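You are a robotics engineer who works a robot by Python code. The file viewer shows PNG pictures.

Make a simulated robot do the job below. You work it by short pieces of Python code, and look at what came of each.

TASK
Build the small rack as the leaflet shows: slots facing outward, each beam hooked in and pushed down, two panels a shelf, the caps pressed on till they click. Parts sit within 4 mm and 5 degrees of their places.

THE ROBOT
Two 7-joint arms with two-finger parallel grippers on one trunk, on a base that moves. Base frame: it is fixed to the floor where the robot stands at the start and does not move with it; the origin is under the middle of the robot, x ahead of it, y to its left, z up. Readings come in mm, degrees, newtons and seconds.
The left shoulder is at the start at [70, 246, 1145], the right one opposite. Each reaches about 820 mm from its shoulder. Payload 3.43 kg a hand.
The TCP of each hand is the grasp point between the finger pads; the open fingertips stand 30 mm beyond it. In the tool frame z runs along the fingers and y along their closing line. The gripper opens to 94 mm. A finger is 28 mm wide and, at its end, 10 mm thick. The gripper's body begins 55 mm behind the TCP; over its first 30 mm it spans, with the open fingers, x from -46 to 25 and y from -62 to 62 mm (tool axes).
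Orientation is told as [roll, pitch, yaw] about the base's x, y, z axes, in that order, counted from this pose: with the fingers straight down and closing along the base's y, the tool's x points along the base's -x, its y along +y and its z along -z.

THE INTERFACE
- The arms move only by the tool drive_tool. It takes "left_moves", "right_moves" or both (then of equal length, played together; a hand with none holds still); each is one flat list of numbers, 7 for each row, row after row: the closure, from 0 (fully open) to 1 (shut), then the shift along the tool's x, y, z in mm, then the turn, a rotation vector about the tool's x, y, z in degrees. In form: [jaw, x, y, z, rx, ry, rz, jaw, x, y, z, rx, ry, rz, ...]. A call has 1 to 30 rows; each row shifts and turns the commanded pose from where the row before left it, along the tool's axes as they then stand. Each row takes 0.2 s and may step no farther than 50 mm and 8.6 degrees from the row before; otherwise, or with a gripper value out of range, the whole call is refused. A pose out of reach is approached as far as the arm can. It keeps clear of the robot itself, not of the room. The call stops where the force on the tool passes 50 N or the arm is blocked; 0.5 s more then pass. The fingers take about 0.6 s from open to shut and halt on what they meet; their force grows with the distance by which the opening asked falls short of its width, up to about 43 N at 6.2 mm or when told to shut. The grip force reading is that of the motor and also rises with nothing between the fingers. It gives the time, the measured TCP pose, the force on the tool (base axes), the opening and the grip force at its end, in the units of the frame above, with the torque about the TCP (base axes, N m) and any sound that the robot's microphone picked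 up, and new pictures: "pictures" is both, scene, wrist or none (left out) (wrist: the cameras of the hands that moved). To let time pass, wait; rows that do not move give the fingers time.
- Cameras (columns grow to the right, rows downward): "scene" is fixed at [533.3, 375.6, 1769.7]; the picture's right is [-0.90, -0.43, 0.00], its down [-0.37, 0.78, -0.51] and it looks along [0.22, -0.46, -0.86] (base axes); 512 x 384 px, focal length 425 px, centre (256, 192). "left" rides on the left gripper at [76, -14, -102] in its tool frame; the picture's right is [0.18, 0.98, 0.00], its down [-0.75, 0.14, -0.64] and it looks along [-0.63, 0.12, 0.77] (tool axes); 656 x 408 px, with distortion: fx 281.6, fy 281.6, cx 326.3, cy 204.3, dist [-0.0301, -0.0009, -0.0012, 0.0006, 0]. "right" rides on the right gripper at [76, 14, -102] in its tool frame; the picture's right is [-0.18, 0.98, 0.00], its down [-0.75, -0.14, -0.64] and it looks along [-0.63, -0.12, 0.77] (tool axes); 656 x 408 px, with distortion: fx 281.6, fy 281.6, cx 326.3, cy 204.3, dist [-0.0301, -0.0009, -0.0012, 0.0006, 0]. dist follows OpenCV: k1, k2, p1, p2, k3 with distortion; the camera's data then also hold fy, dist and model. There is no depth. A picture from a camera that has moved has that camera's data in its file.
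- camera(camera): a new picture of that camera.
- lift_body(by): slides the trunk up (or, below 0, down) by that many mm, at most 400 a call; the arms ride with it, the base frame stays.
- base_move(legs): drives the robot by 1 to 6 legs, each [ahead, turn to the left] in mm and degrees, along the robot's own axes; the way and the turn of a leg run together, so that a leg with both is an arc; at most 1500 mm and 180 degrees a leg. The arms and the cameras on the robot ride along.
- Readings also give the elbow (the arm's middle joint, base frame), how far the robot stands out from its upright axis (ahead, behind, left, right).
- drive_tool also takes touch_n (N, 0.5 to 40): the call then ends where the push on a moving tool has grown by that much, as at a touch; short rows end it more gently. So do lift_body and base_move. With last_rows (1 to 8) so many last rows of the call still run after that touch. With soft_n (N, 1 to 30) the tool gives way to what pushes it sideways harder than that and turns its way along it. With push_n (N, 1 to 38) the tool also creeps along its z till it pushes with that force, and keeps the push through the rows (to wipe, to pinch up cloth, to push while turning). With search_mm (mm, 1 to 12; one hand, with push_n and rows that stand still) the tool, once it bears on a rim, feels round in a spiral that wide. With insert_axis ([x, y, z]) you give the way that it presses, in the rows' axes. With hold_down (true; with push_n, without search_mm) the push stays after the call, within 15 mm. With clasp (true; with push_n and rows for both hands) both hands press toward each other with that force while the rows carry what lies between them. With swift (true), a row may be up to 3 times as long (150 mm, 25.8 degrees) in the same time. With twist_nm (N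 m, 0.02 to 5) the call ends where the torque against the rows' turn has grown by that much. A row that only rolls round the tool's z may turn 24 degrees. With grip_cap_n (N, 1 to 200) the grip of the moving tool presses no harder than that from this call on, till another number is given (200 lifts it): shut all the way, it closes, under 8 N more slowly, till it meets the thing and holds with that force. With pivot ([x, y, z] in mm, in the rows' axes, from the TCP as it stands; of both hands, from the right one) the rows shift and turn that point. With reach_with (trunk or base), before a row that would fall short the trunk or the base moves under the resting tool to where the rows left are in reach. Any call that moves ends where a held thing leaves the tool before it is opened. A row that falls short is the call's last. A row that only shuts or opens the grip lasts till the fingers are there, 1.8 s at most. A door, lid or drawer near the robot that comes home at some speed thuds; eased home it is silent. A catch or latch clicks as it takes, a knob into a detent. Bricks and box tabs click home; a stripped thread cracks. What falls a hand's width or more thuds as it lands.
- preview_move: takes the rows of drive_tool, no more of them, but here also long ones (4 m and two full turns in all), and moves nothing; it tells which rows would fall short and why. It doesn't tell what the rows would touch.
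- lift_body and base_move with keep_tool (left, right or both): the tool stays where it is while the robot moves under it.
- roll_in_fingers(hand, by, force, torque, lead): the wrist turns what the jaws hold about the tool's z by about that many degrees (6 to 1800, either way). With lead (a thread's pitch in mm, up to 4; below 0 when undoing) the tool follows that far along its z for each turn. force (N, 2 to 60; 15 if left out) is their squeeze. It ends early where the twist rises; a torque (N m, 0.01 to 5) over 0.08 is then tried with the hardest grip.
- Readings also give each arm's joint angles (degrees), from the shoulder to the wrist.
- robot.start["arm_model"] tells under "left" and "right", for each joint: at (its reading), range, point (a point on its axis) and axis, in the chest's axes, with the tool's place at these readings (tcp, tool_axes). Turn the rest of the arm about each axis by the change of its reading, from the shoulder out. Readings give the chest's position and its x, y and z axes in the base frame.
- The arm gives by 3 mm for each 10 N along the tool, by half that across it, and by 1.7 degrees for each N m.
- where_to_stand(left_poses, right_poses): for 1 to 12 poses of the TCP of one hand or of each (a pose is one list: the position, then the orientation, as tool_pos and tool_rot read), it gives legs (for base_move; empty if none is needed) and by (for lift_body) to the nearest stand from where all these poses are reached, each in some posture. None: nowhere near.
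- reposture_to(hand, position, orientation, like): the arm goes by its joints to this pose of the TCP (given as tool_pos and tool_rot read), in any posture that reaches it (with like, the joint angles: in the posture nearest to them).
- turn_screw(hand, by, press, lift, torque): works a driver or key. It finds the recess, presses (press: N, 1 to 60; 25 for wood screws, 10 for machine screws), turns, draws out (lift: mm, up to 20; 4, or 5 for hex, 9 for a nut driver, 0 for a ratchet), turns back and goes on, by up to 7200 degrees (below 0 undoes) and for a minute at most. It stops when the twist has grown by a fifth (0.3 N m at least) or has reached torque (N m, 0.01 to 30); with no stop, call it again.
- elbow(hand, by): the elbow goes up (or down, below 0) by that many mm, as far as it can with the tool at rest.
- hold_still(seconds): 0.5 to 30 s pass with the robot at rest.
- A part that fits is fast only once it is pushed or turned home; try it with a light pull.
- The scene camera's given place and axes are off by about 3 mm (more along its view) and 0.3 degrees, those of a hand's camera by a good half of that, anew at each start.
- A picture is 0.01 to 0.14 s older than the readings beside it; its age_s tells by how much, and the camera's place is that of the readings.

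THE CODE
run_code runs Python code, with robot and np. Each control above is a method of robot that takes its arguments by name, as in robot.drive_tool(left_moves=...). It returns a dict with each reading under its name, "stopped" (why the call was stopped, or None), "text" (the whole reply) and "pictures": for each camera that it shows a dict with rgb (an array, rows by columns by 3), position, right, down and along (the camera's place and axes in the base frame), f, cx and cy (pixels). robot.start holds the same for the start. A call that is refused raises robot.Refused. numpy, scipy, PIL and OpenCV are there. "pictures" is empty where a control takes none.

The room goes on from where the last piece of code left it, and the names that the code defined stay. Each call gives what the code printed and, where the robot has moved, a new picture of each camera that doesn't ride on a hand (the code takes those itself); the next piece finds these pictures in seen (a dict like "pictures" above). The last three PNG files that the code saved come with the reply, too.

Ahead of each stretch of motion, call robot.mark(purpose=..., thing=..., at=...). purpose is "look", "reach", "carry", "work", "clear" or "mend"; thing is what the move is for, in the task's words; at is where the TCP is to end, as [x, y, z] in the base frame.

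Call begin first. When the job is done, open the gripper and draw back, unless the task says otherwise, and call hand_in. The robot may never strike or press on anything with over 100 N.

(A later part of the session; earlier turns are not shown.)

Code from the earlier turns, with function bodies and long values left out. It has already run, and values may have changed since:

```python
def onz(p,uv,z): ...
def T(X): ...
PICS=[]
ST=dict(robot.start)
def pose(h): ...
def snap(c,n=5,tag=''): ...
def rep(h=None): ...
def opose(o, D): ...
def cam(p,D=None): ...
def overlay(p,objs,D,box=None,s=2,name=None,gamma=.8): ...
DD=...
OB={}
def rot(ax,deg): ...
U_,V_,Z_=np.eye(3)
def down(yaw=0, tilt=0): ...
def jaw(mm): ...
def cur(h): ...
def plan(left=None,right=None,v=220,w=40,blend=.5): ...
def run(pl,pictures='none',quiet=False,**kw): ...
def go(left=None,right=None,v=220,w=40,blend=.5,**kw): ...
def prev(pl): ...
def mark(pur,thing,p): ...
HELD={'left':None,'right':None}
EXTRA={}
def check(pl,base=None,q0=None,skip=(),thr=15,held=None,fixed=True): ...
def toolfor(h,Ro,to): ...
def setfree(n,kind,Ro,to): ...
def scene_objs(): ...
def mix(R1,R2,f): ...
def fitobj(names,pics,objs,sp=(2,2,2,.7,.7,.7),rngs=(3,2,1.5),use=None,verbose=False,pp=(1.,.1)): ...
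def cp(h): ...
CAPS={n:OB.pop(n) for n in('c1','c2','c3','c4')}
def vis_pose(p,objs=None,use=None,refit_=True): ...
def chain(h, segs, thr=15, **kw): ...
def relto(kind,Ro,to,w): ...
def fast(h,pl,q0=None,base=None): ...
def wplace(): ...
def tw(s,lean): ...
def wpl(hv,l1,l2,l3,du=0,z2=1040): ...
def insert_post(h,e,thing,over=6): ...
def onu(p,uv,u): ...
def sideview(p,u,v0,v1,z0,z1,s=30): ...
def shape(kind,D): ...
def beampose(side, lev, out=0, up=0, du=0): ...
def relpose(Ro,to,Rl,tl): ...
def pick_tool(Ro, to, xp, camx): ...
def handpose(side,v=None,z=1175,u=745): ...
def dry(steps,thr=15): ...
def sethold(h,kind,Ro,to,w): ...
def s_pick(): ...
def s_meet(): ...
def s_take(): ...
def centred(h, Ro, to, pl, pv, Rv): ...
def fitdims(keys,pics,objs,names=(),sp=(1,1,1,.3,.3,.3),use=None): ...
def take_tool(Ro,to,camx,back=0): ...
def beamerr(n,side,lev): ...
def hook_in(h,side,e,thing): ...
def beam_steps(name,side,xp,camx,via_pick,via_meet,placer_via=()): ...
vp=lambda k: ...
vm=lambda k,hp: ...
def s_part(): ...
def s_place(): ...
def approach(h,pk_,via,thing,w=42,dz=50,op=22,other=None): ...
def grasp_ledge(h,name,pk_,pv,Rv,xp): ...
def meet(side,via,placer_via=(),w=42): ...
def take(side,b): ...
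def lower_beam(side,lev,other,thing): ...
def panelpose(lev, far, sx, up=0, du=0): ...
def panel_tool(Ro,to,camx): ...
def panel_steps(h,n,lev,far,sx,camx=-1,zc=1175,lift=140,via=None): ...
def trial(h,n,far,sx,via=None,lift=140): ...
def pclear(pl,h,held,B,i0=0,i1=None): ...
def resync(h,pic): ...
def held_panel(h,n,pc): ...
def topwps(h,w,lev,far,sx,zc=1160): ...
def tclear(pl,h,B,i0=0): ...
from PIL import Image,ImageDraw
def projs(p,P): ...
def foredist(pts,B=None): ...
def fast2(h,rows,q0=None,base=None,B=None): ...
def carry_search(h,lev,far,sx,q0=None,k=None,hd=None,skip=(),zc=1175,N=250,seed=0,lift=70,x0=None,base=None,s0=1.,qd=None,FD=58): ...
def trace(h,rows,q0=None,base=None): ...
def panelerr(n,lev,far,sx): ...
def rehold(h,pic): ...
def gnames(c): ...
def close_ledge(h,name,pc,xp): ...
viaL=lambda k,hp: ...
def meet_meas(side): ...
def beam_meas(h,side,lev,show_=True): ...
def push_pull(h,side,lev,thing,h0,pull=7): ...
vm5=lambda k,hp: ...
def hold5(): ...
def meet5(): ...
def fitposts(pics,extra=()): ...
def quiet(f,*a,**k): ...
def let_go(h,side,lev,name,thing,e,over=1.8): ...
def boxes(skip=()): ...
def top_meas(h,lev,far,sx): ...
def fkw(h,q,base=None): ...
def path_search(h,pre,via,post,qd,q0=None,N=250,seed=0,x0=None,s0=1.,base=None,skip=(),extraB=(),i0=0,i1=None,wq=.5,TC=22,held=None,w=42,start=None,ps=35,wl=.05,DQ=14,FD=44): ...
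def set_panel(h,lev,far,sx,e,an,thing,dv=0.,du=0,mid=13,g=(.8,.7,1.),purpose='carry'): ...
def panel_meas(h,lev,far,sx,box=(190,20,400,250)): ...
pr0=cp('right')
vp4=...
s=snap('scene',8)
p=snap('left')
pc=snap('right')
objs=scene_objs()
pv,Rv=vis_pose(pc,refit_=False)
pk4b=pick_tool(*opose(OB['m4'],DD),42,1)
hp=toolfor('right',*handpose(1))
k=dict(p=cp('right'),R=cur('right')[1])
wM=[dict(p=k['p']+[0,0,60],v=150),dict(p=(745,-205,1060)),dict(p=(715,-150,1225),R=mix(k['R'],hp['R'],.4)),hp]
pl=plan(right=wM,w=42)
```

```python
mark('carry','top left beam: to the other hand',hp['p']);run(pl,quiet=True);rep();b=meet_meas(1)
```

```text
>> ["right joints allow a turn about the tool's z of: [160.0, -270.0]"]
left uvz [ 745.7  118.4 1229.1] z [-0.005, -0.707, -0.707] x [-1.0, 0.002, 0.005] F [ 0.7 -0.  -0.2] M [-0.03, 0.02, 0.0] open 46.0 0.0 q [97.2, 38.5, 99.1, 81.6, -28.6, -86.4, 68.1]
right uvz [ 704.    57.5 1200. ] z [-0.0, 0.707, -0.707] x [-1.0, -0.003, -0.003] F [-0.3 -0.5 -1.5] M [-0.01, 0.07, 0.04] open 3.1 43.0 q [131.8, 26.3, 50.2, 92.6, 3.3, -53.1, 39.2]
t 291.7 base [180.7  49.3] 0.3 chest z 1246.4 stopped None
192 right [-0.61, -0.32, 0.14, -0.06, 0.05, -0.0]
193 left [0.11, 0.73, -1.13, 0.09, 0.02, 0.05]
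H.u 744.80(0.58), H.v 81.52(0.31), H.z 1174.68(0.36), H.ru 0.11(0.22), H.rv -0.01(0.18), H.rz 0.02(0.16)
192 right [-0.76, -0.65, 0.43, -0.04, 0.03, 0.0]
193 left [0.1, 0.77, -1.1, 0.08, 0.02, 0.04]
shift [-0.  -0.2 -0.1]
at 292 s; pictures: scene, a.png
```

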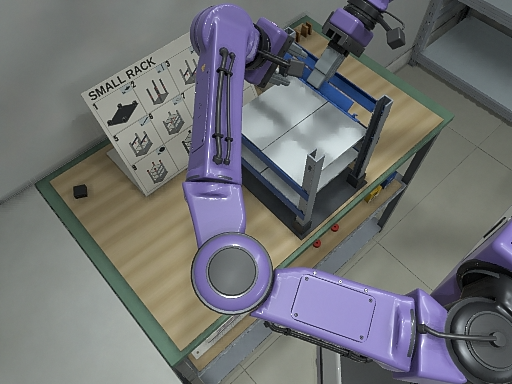

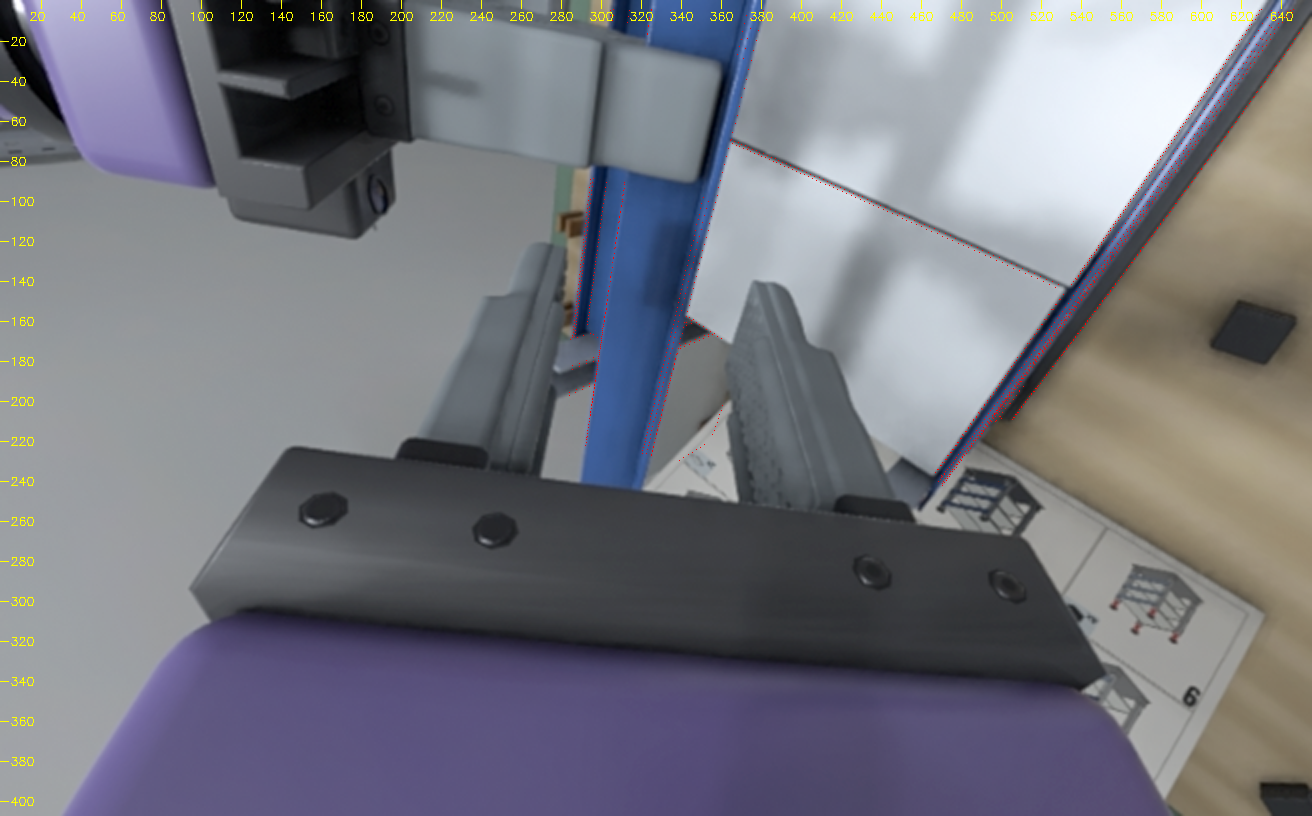

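```python
quiet(take,1,b);print(HELD['left']['t'])
e,an,pics=lower_beam(1,2,[dict(p=cp('right')+[0,-30,15]),dict(p=(765,-120,1205),R=rot(U_,40)@down(0),j=jaw(48))],'top left beam');quiet(fitposts,pics,[OB['H']])
o=PICS[129];print(o['cam']);im=np.hstack([np.clip(x['rgb'][0:250,240:440],0,255).astype(np.uint8) for x in(PICS[126],pics[2])]);Image.fromarray(im).resize((1600,1000),Image.BICUBIC).save('c.png')
```

```text
>> ["left joints allow a turn about the tool's z of: [260.0, -160.0]"]
left err [ 0.   1.9 -1.1] [-0.13, 0.32, 0.04]
left uvz [ 744.9   88.  1195.9] z [-0.001, -0.707, -0.707] x [-1.0, -0.005, 0.007] F [-0.7  0.3 -0.9] M [0.02, -0.01, 0.0] open 46.0 0.2 q [95.2, 35.9, 96.7, 83.0, -33.2, -79.5, 67.0]
t 293.2 base [180.7  49.3] 0.3 chest z 1246.4 stopped None
left grip 24.1 43.6 F [-0.4 -0.4  1. ] stopped None
other hand F [ 0.3 -0.2 -0.9]
[ 0.9 12.5 18.9]
>> ["right joints allow a turn about the tool's z of: [160.0, -270.0]"]
[ 0.9 12.5 18.9]
rows 11 ik err 0.0 joint margin {'left': [50, 2, 10], 'right': [34, 1, 3]} end q {'left': [105, 27, 78, 78, -43, -106, 83], 'right': [130, 38, 44, 78, 6, -80, 36]}
  near: left held-PFL 2.5@10; left held-PNL 3.0@10; right tip-left_finger 13.7@0; left finger-right_tip 13.8@0; left tip-right_tip 17.7@0; right tip-left_tip 17.8@0
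11 rows: every row is in reach
>> ["left joints allow a turn about the tool's z of: [290.0, -140.0]", "right joints allow a turn about the tool's z of: [160.0, -250.0]"]
left err [-0.7 -0.1 -0. ] [-0.2, -0.04, 0.13]
left uvz [ 753.4  167.7 1110.2] z [0.0, -0.003, -1.0] x [-1.0, -0.003, -0.0] F [-0.1 -0.2  0.7] M [-0.02, -0.01, 0.01] open 24.1 43.4 q [104.6, 27.2, 77.8, 78.6, -42.6, -105.6, 83.0]
t 298.4 base [180.7  49.3] 0.3 chest z 1246.2 stopped None
right err [ 1.4 -0.3 -1.8] [0.3, 0.2, -0.0]
right uvz [ 766.4 -120.3 1203.2] z [-0.003, 0.647, -0.763] x [-1.0, -0.0, 0.003] F [-0.5 -0.3  0.6] M [0.02, -0.03, -0.02] open 48.1 0.0 q [129.7, 37.7, 44.3, 76.9, 6.6, -80.3, 35.9]
t 298.4 base [180.7  49.3] 0.3 chest z 1246.2 stopped None
196 left [-0.18, 0.57, -0.32, 0.03, 0.02, 0.02]
197 right [-0.78, -0.7, 0.24, -0.11, 0.02, -0.01]
H near hook [-1.2, 10.36, 11.63] far hook [-1.2, 10.64, 11.15] rot [-0.29, 0.1, 0.06]
H.u 751.53(0.84), H.v 181.32(0.29), H.z 1090.03(0.48), H.ru 0.19(0.38), H.rv -0.15(0.25), H.rz -0.08(0.17)
197 right [-0.76, -0.7, 0.24, -0.11, 0.02, -0.01]
196 left [-0.18, 0.64, -0.19, 0.04, 0.02, 0.01]
H near hook [-1.73, 11.06, 9.6] far hook [-1.73, 10.95, 9.84] rot [-0.09, -0.05, -0.02]
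PFL foot offset [0.34, -1.22, -0.55] tilt [-0.45, -0.08, -0.22]
PNL foot offset [-0.14, -0.06, -0.08] tilt [-0.27, 0.11, 0.15]
PFR foot offset [0.33, 0.71, -0.08] tilt [0.14, -0.04, 0.11]
PNR foot offset [0.17, 0.51, -0.32] tilt [-0.36, -0.24, 0.01]
L0 near hook [0.68, 1.55, 0.88] far hook [0.67, 0.01, 0.83] rot [0.55, 0.01, -0.32]
L1b near hook [-0.05, 1.08, 0.8] far hook [-0.05, 1.54, 1.05] rot [0.1, -0.05, 0.09]
R0 near hook [0.72, 0.47, -0.84] far hook [0.71, -1.32, 1.75] rot [-1.01, -0.53, -0.37]
R1b near hook [0.26, 0.74, 0.19] far hook [0.26, -0.23, -0.31] rot [-0.87, 0.1, -0.2]
R2b near hook [0.41, -1.07, 0.26] far hook [0.41, -0.73, 1.39] rot [-0.16, -0.23, 0.07]
scene
at 298 s; pictures: scene, a.png, b.png, c.png
```

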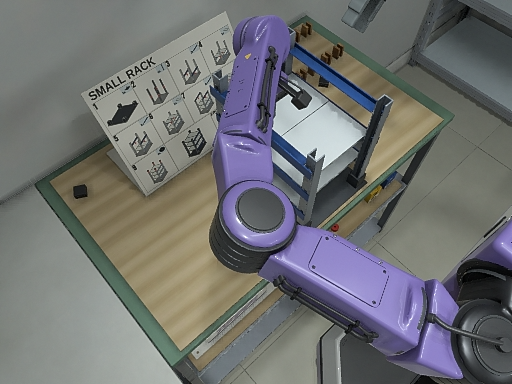

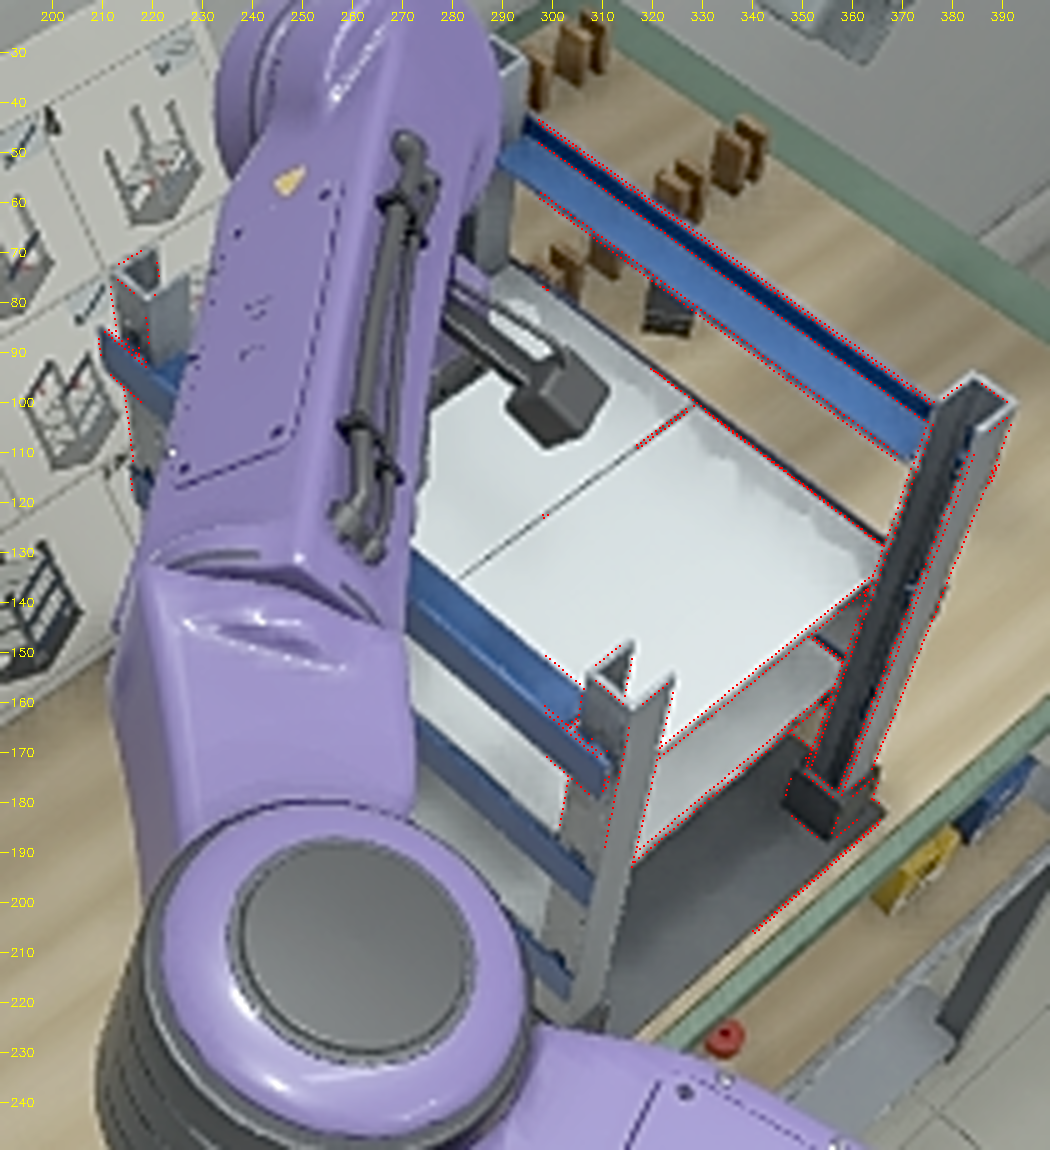

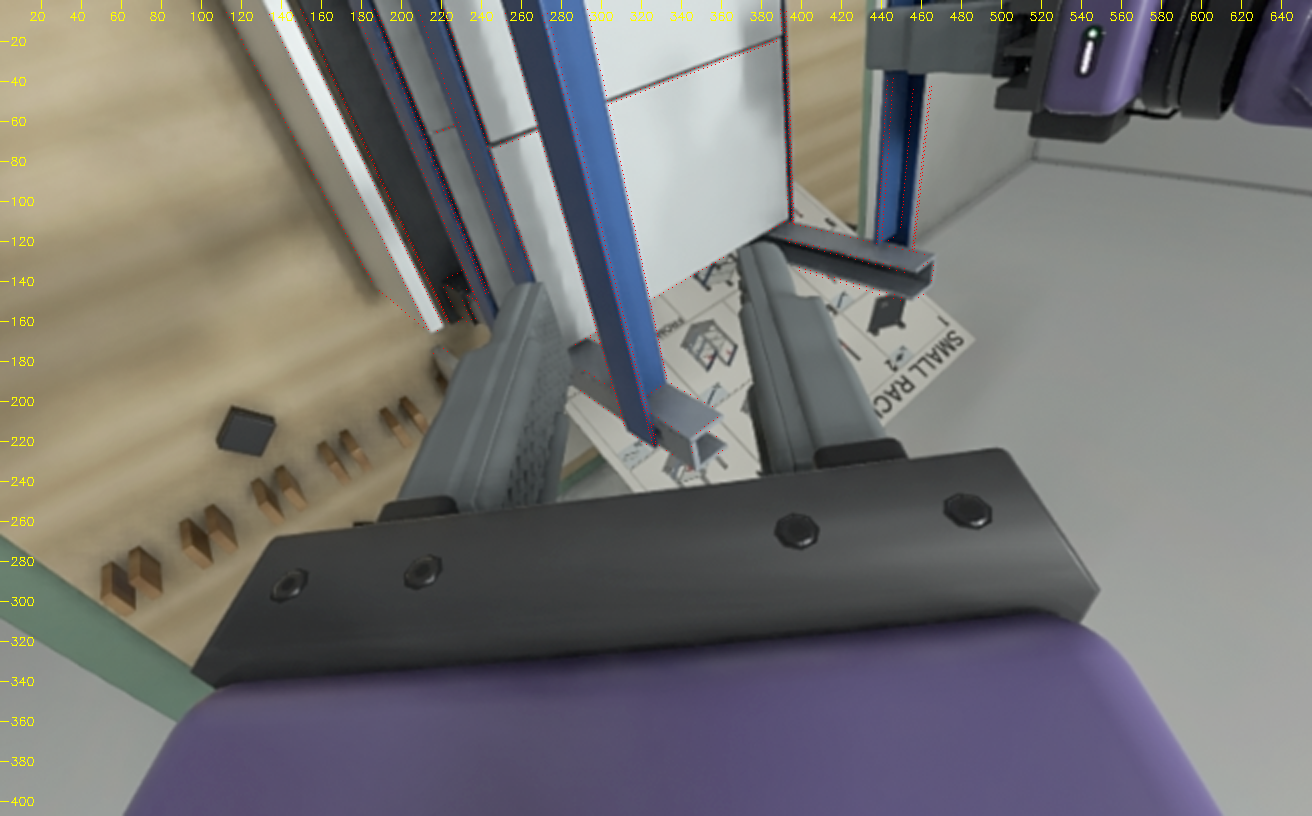

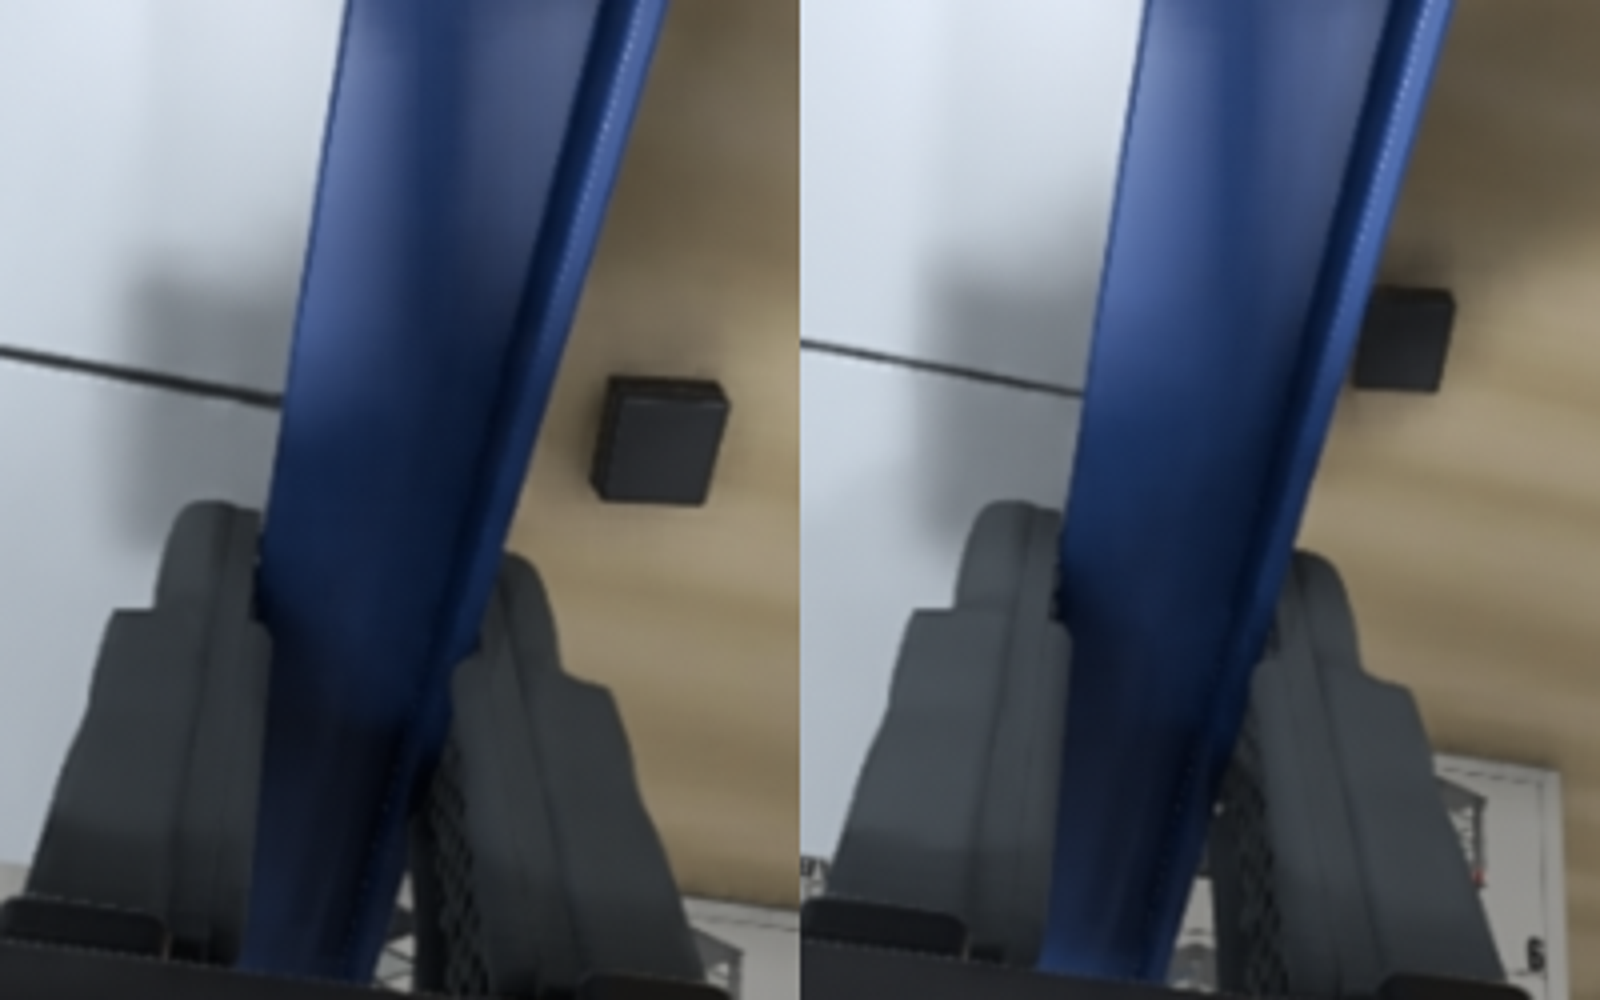

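```python
s,p,q=pics;DD['H.z']-=2.2;objs=scene_objs()+[OB['H']]
for i in range(3): quiet(fitobj,['H'],[s,p,q],objs,sp=(2.5,1.5,3,.4,.5,.4),rngs=(4,2.5,1.5) if i==0 else(2,1.5),pp=(.7,.07));e,an=beamerr('H',1,2)
pv,Rv=vis_pose(q,refit_=False);print(Rv.T@(opose(OB['H'],DD)[1]-pv))
overlay(p,objs,DD,(400,0,500,160),7,name='a.png',gamma=.7);overlay(q,objs,DD,(260,0,440,250),4,name='b.png',gamma=.7);overlay(s,objs,DD,(195,60,335,190),8,name='c.png',gamma=.7)
```

```text
H near hook [-0.85, 10.67, 6.43] far hook [-0.86, 10.56, 6.83] rot [-0.06, -0.08, -0.02]

H near hook [-0.79, 10.58, 6.19] far hook [-0.79, 10.54, 6.84] rot [-0.02, -0.13, -0.01]

H near hook [-0.78, 10.57, 6.2] far hook [-0.78, 10.54, 6.86] rot [0.01, -0.14, -0.01]
[ 0.5 12.6 24. ]
at 298 s; pictures: a.png, b.png, c.png
```

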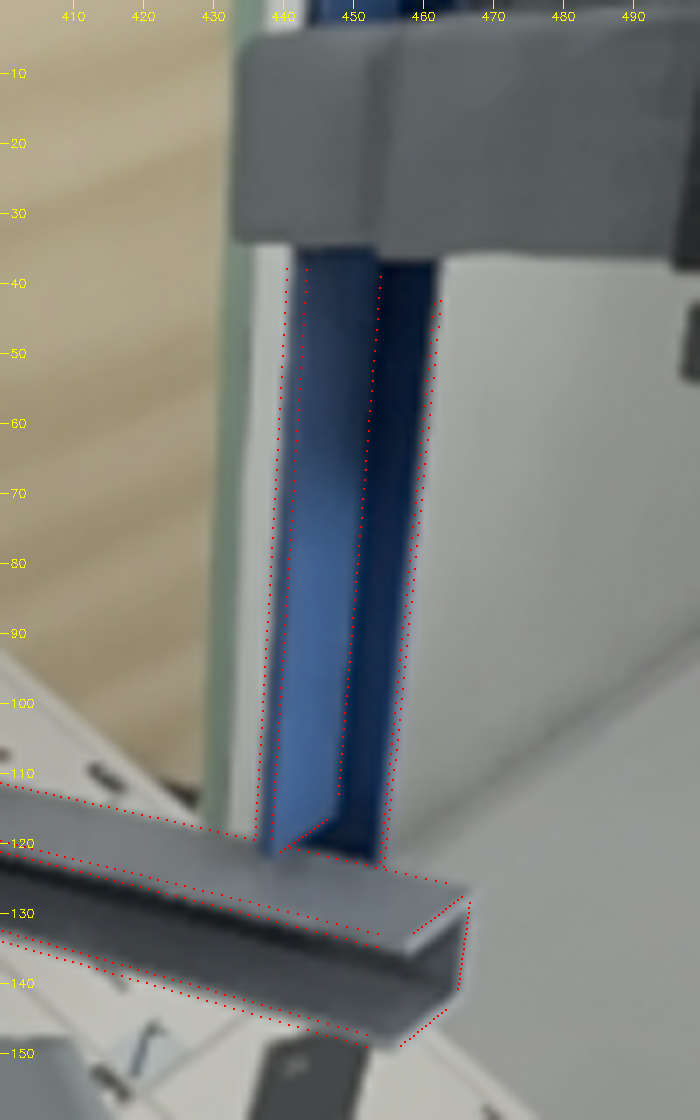

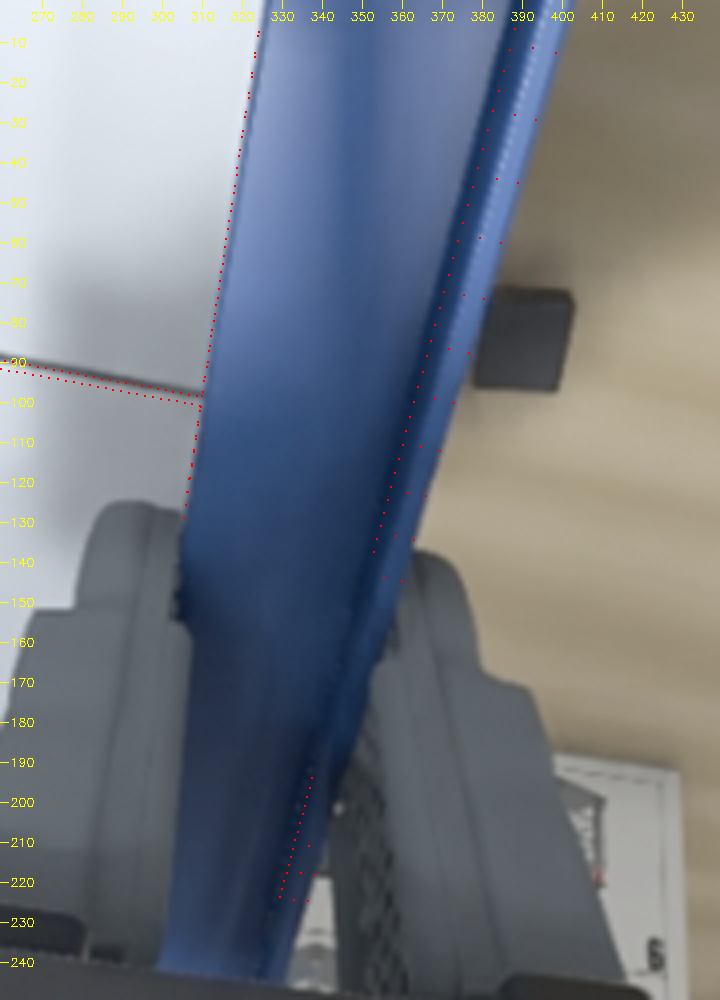

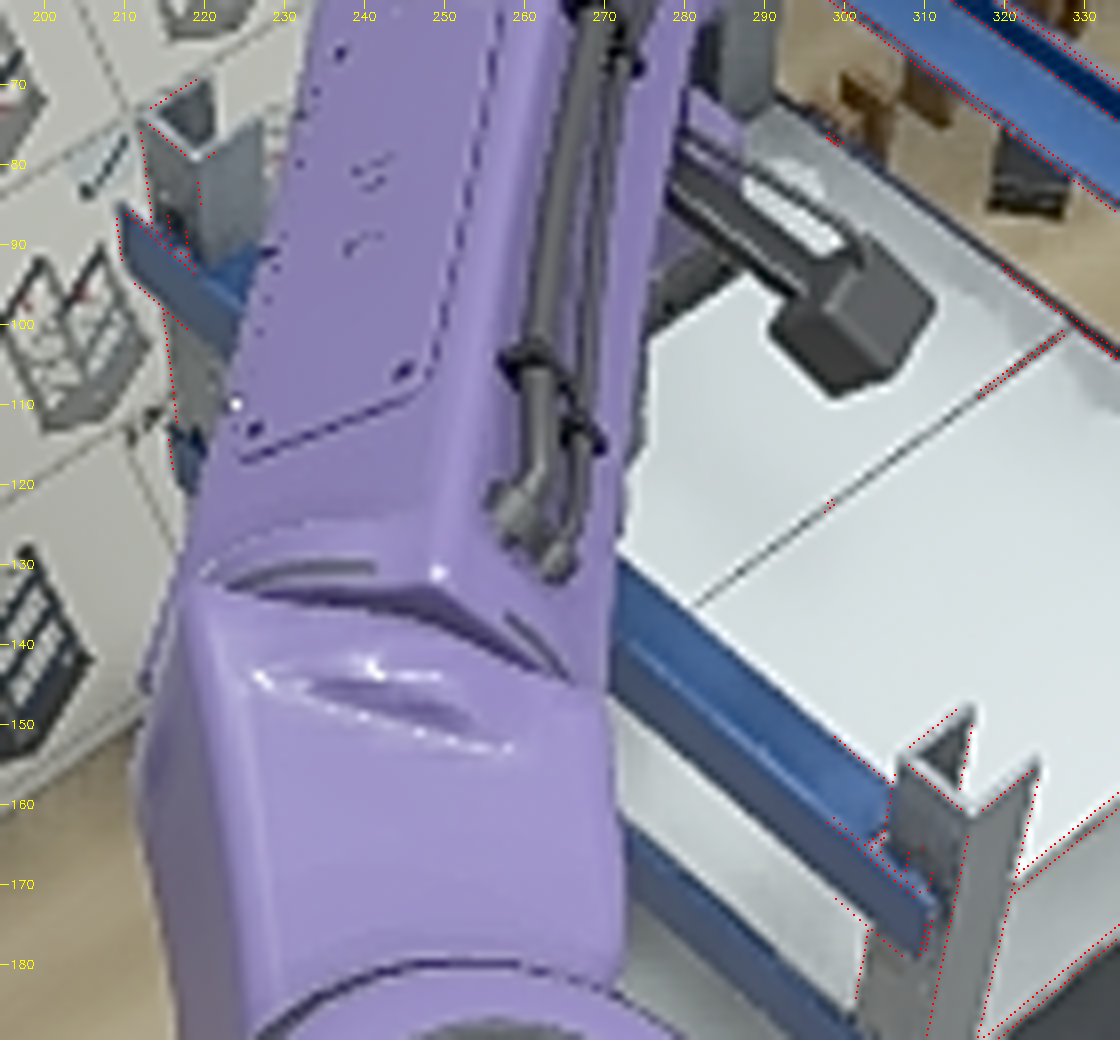

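```python
HELD['left']['t']=np.array([.5,12.5,24.])
def beam_meas(h,side,lev,show_=True):
    o='right' if h=='left' else 'left';s=snap('scene',8);q=snap(h);p=snap(o)
    fitobj([],[q,p],scene_objs(),pp=(.7,.07));pv,Rv=vis_pose(q,refit_=False)
    setfree('H','beam',Rv@HELD[h]['R'],pv+Rv@HELD[h]['t']);objs=scene_objs()+[OB['H']];beamerr('H',side,lev)
    for i in range(2): fitobj(['H'],[s,p,q],objs,sp=(1.5,1.5,3,.4,.5,.4),rngs=(4,2.5,1.5) if i==0 else(2,1.5),pp=(.7,.07));e,a=beamerr('H',side,lev)
    if show_: overlay(s,objs,DD,(190,20,400,250),5,name='a.png',gamma=.7)
    return e,a
pl0=cp('left');m0=T(pose('left')[0]);mark('work','top left beam: hook in',pl0+[1,-10,5.5])
go(left=[dict(p=pl0+[1,-1,5.6],t=.4),dict(p=pl0+[1,-12.5,5.6],v=16)],blend=.01,touch_n=6);print('travel',T(pose('left')[0])-m0)
e,an=quiet(beam_meas,'left',1,2)
```

```text
>> ["left joints allow a turn about the tool's z of: [290.0, -140.0]"]
left err [-0.4  1.1 -0.1] [-0.2, 0.06, 0.03]
left uvz [ 754.7  156.4 1115.7] z [-0.002, -0.003, -1.0] x [-1.0, -0.002, 0.002] F [0.2 1.8 0.8] M [0.03, -0.02, -0.02] open 24.1 42.8 q [104.4, 25.0, 78.9, 76.7, -41.9, -107.0, 84.2]
t 300.2 base [180.7  49.3] 0.3 chest z 1246.0 stopped None
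travel [  1.3 -11.4   5.5]
H near hook [0.72, -0.99, 11.88] far hook [0.72, -0.63, 11.88] rot [-0.08, -0.0, 0.07]
H near hook [-0.05, -1.48, 12.6] far hook [-0.05, -1.47, 13.4] rot [-0.07, -0.16, 0.0]
H near hook [-0.51, -1.51, 12.43] far hook [-0.51, -1.48, 13.5] rot [-0.08, -0.22, 0.01]
at 300 s; pictures: scene, a.png
```

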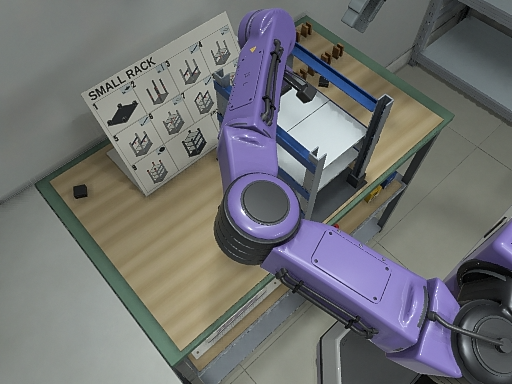

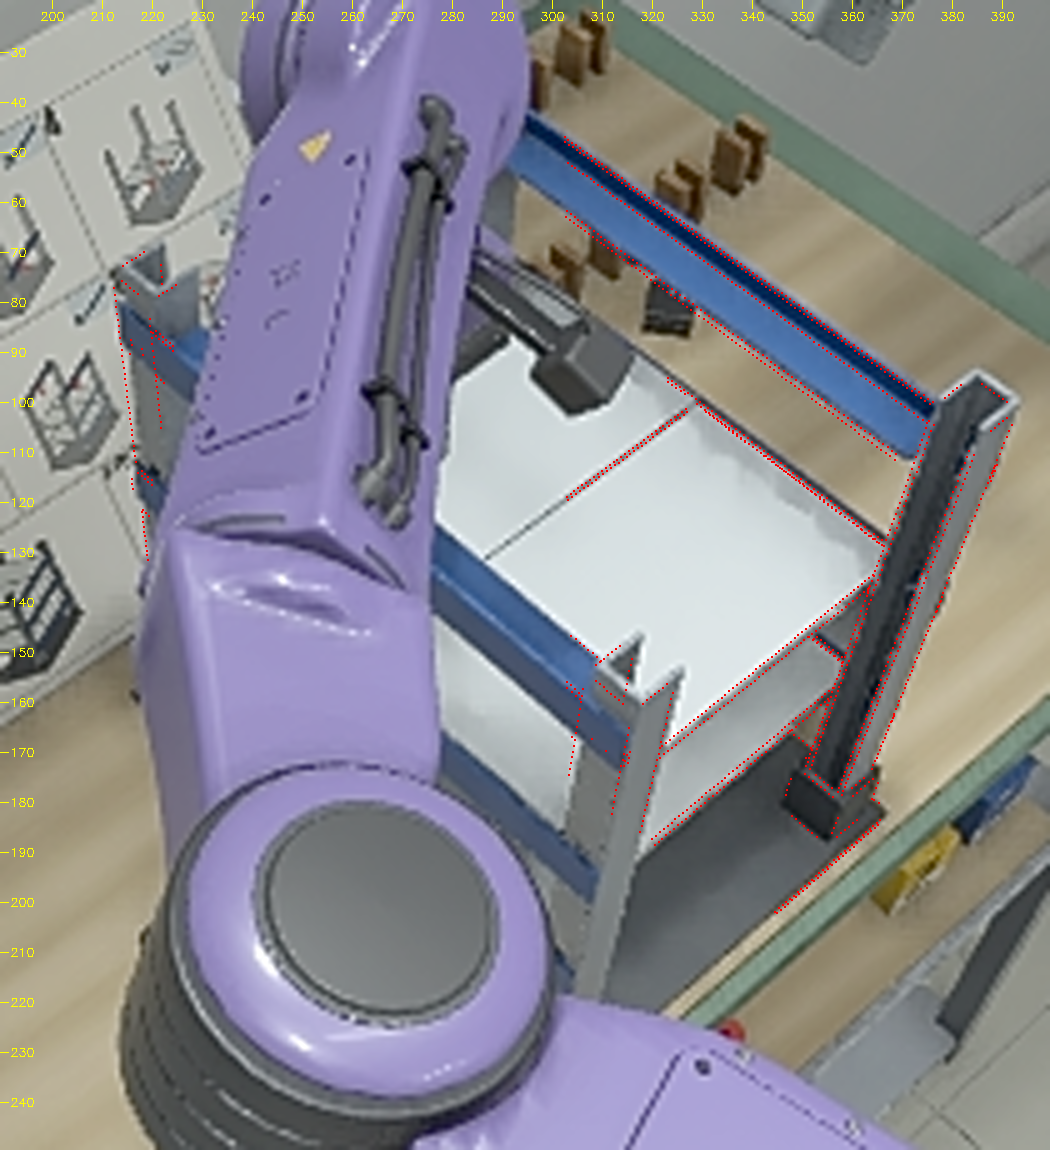

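```python
def push_pull(h,side,lev,thing,h0,pull=7):
    m0=T(pose(h)[0]);p0=cp(h);dz=-(h0+10)
    mark('work',thing+': push down',p0+[0,side*1,dz])
    go(**{h:[dict(p=p0+[0,side*.8,-2],t=.2),dict(p=p0+[0,side*.8,dz],v=22)]},blend=.01,quiet=True)
    d=T(pose(h)[0])-m0;F=T(ST[h+'_wrist_force']);print('pushed',d,'F',F,ST['stopped'])
    e,a=beam_meas(h,side,lev,False)
    if not(e[2]<3 and F[2]>12): print('NOT SEATED?');return False
    m1=T(pose(h)[0]);p1=cp(h)+[0,0,F[2]/2.2-1.5]
    mark('work',thing+': light pull to check',p1+[0,side*pull,0])
    go(**{h:[dict(p=p1+[0,side*1.2,0],t=.4),dict(p=p1+[0,side*(1.2+pull),0],v=20)]},blend=.01,quiet=True)
    print('pulled',T(pose(h)[0])-m1,'F',T(ST[h+'_wrist_force']));e,a=beam_meas(h,side,lev);return e
e=quiet(push_pull,'left',1,2,'top left beam',12.3,6)
```

```text
>> ["left joints allow a turn about the tool's z of: [290.0, -140.0]"]
pushed [ -0.4   0.4 -11.4] F [ 1.2  3.3 22. ] None
H near hook [0.22, -1.93, 0.48] far hook [0.22, -1.15, 0.72] rot [0.03, -0.05, 0.16]
H near hook [-0.25, -1.65, 0.11] far hook [-0.26, -0.73, 2.05] rot [0.12, -0.4, 0.19]
H near hook [-0.38, -1.7, -0.41] far hook [-0.4, -0.69, 2.28] rot [0.2, -0.55, 0.21]
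>> ["left joints allow a turn about the tool's z of: [290.0, -140.0]"]
pulled [ 0.3  4.5 -0.1] F [ 1.3 -0.8  4.1]
H near hook [0.31, 3.99, 0.25] far hook [0.31, 4.1, 0.87] rot [-0.35, -0.13, 0.02]
H near hook [0.99, 3.91, -0.25] far hook [0.99, 3.71, 0.55] rot [-0.3, -0.16, -0.04]
H near hook [1.14, 3.93, -0.29] far hook [1.14, 3.68, 0.56] rot [-0.25, -0.18, -0.05]
at 303 s; pictures: scene, a.png
```

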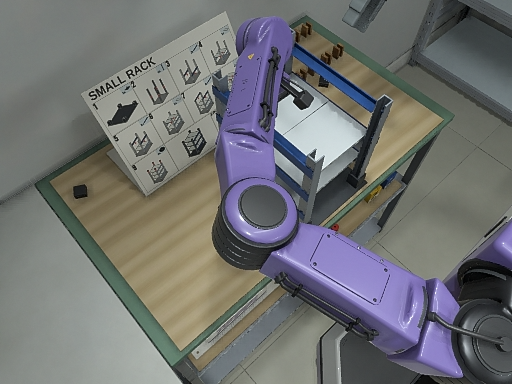

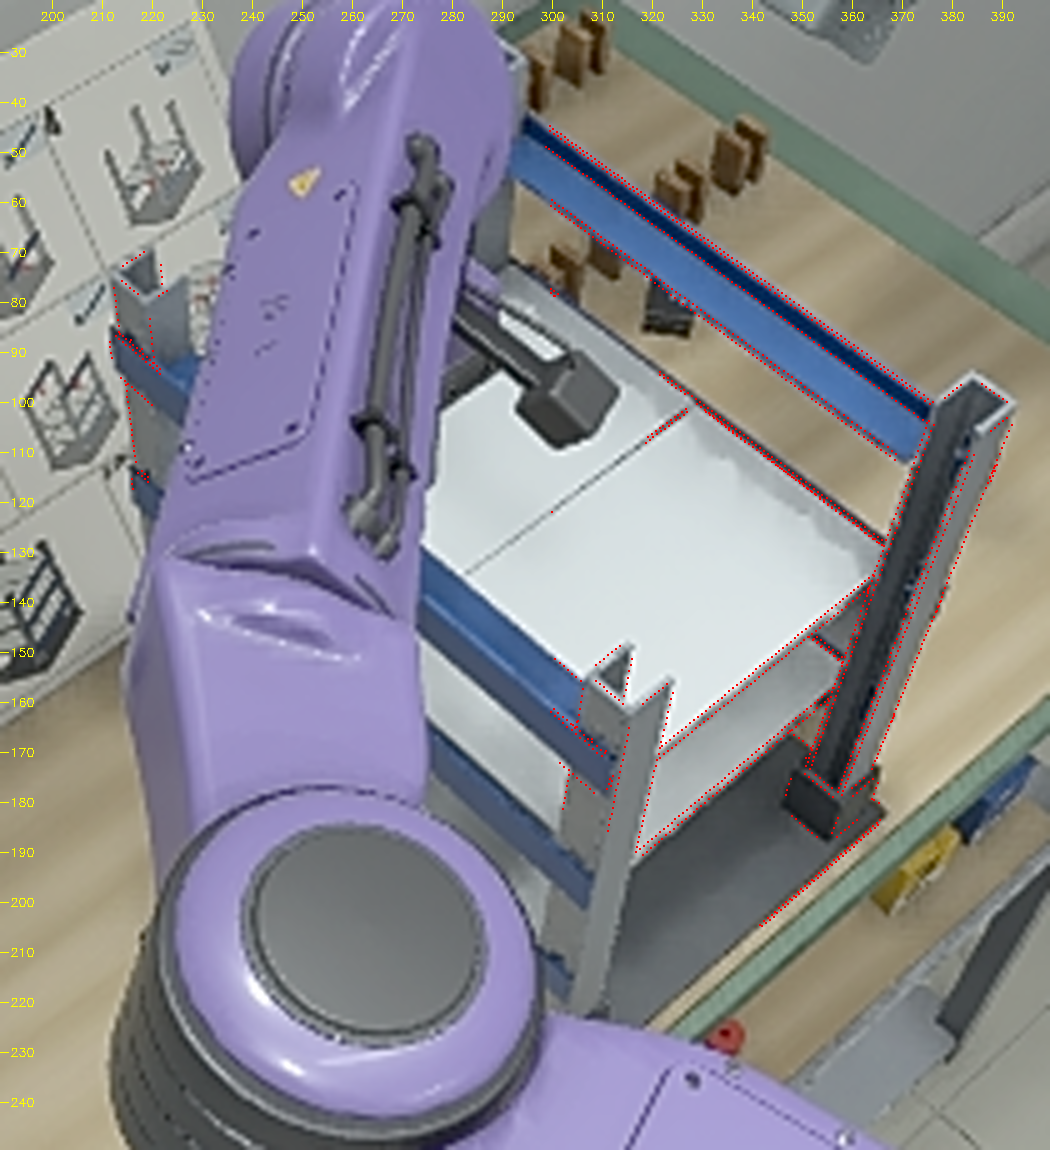

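```python
let_go('left',1,2,'L2b','top left beam',np.array([0,e[1],-.5]),over=.8)
print(CAPS,EXTRA.keys() if isinstance(EXTRA,dict) else len(EXTRA));print([ (k_,v_) for k_,v_ in OB.items() if k_[0]=='c'])
print([(i,p_['cam'],p_.get('tag')) for i,p_ in enumerate(PICS) if i in(76,78,92,95,154,157,190,186,74,77,79)])
def tile(lst,name,sz=420):
    ims=[]
    for p_,(x,y),r_ in lst:
        im=Image.fromarray(np.clip(255*(np.clip(p_['rgb'],0,255)/255.)**.5,0,255).astype(np.uint8)).crop((x-r_,y-r_,x+r_,y+r_)).resize((sz,sz),Image.BICUBIC);ims.append(np.array(im))
    while len(ims)%3: ims.append(np.zeros_like(ims[0]))
    Image.fromarray(np.vstack([np.hstack(ims[i:i+3]) for i in range(0,len(ims),3)])).save(name)
tile([(PICS[76],(276,98),36),(PICS[95],(194,187),36),(PICS[154],(38,166),42),(PICS[103],(27,281),27),(PICS[197],(122,215),24),(PICS[176],(231,175),20)],'a.png')
```

```text
>> ["left joints allow a turn about the tool's z of: [290.0, -140.0]"]
[0.2 0.2 0.3] 38.4
{'c1': {'name': 'c1', 'kind': 'cap'}, 'c2': {'name': 'c2', 'kind': 'cap'}, 'c3': {'name': 'c3', 'kind': 'cap'}, 'c4': {'name': 'c4', 'kind': 'cap'}} dict_keys(['c1', 'c2', 'c3', 'c4'])
[]
[(74, 'right', ''), (76, 'left', ''), (77, 'right', ''), (78, 'left', ''), (79, 'right', ''), (92, 'left', ''), (95, 'left', ''), (154, 'left', ''), (157, 'left', ''), (186, 'right', ''), (190, 'right', '')]
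at 304 s; pictures: scene, a.png
```

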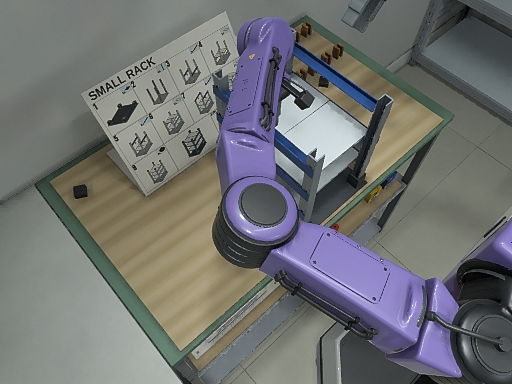

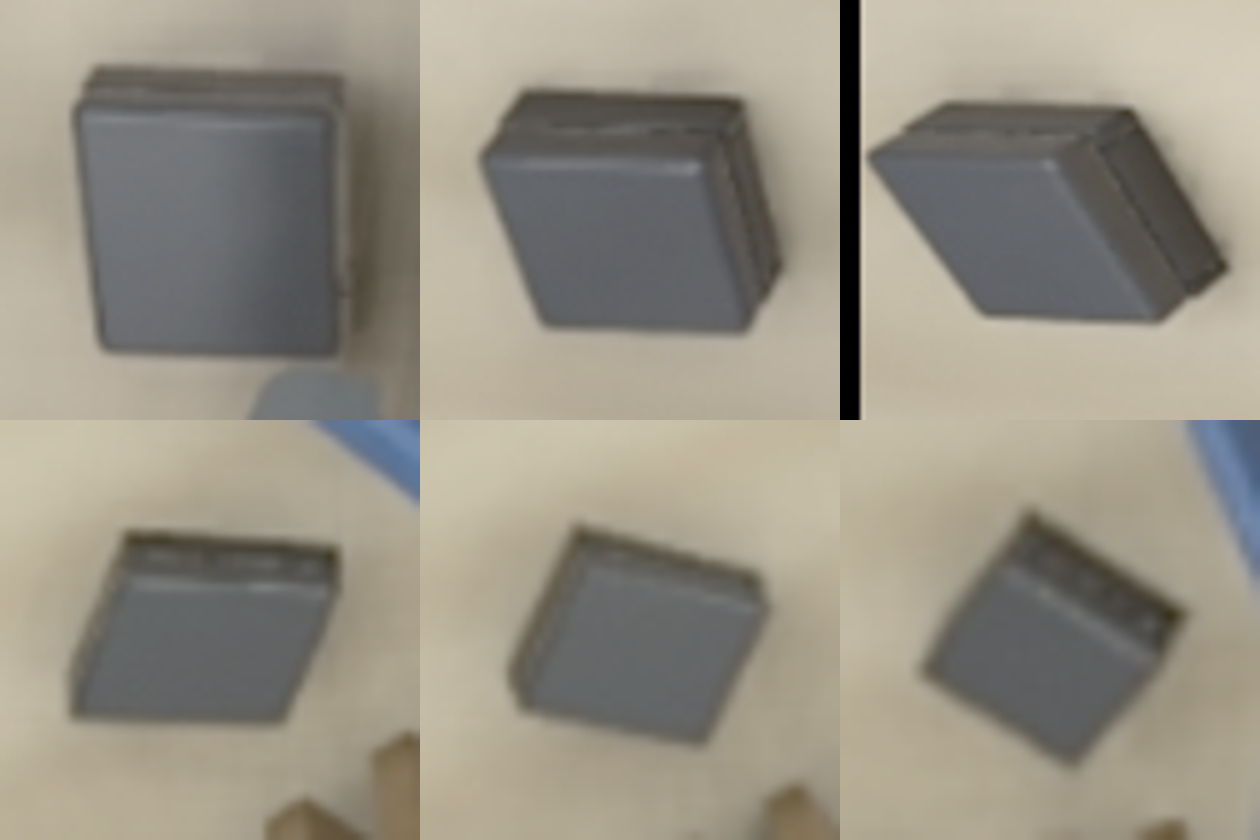

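```python
print({k_:round(float(v_),1) for k_,v_ in DD.items() if k_[0]=='c'},EXTRA['c2'])
def corners(p_,uvs,z): return np.array([T(onz(cam(p_),np.array(uv,float),z)) for uv in uvs])
def t2p(tx,ty,x,y,r_): return (x-r_+tx*2*r_/420-.5,y-r_+ty*2*r_/420-.5)
A=[t2p(*c_,276,98,36) for c_ in((76,106),(335,110),(337,357),(98,350))];B_=[t2p(*c_,194,187,36) for c_ in((60,153),(285,165),(330,334),(122,326))];C_=[t2p(*c_,38,166,42) for c_ in((25,155),(215,163),(322,323),(142,314))]
for z_ in(822,826,828,830,834):
    a_,b_,c_=corners(PICS[76],A,z_),corners(PICS[95],B_,z_),corners(PICS[154],C_,z_);print(z_,a_.mean(0),b_.mean(0),c_.mean(0),np.linalg.norm(a_-np.roll(a_,1,0),axis=1))
```

```text
{'cA': 32.0, 'cB': 32.0, 'cH': 20.0, 'c1.u': 1062.0, 'c1.v': 512.0, 'c1.a': 30.0, 'c2.u': 785.0, 'c2.v': 265.0, 'c2.a': 0.0, 'c3.u': 1045.0, 'c3.v': -240.0, 'c3.a': 45.0, 'c4.u': 915.0, 'c4.v': -243.0, 'c4.a': 35.0} [(array([[ 0.9,  0.4,  0. ],
       [-0.4,  0.9,  0. ],
       [ 0. ,  0. ,  1. ]]), array([826.5, -58.5, 810.3]), (-17, 17, -17, 17, 0, 22))]
822 [780.8 260.1 822. ] [782.6 259.1 822. ] [783.2 254.9 822. ] [29.5 29.8 30.  30.1]
826 [779.2 260.5 826. ] [779.2 260.9 826. ] [779.7 259.5 826. ] [28.9 29.1 29.4 29.5]
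828 [778.4 260.7 828. ] [777.4 261.8 828. ] [777.9 261.8 828. ] [28.6 28.8 29.1 29.2]
830 [777.7 260.9 830. ] [775.7 262.7 830. ] [776.2 264.1 830. ] [28.3 28.5 28.8 28.9]
834 [776.1 261.4 834. ] [772.3 264.5 834. ] [772.7 268.6 834. ] [27.7 27.9 28.1 28.3]
at 304 s; pictures: none, as the robot has not moved
```

```python
DD.update({'cA':30.,'cB':30.,'cH':16.,'c2.u':779.2,'c2.v':260.6,'c2.a':0.})
for n in CAPS: OB[n]=CAPS[n]
zc=826.3
print('c4',corners(PICS[103],[t2p(*c_,27,281,27) for c_ in((120,160),(338,170),(287,303),(72,298))],zc),corners(PICS[197],[t2p(*c_,122,215,24) for c_ in((162,143),(350,185),(288,325),(100,287))],zc))
s7_=PICS[155] if PICS[155]['cam']=='scene' else PICS[156];print(s7_['cam'])
print([ (i,PICS[i]['cam']) for i in range(0,20)])
sc=[p_ for p_ in PICS if p_['cam']=='scene']
tile([(sc[-1],(81,191),14),(sc[-1],(324,81),14),(PICS[156] if PICS[156]['cam']=='scene' else sc[-1],(226,207),14),(PICS[169],(643,399),20),(sc[0],(290,52),25),(sc[-12],(300,45),30)],'a.png')
```

```text
c4 [[ 896.  -245.   826.3]
 [ 918.8 -226.4  826.3]
 [ 936.2 -248.1  826.3]
 [ 913.4 -266.2  826.3]] [[ 895.8 -244.5  826.3]
 [ 918.6 -226.1  826.3]
 [ 936.7 -248.1  826.3]
 [ 913.5 -266.   826.3]]
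scene
[(0, 'scene'), (1, 'left'), (2, 'right'), (3, 'left'), (4, 'right'), (5, 'scene'), (6, 'left'), (7, 'right'), (8, 'scene'), (9, 'left'), (10, 'scene'), (11, 'left'), (12, 'left'), (13, 'scene'), (14, 'left'), (15, 'scene'), (16, 'right'), (17, 'left'), (18, 'scene'), (19, 'right')]
at 304 s; pictures: a.png
```

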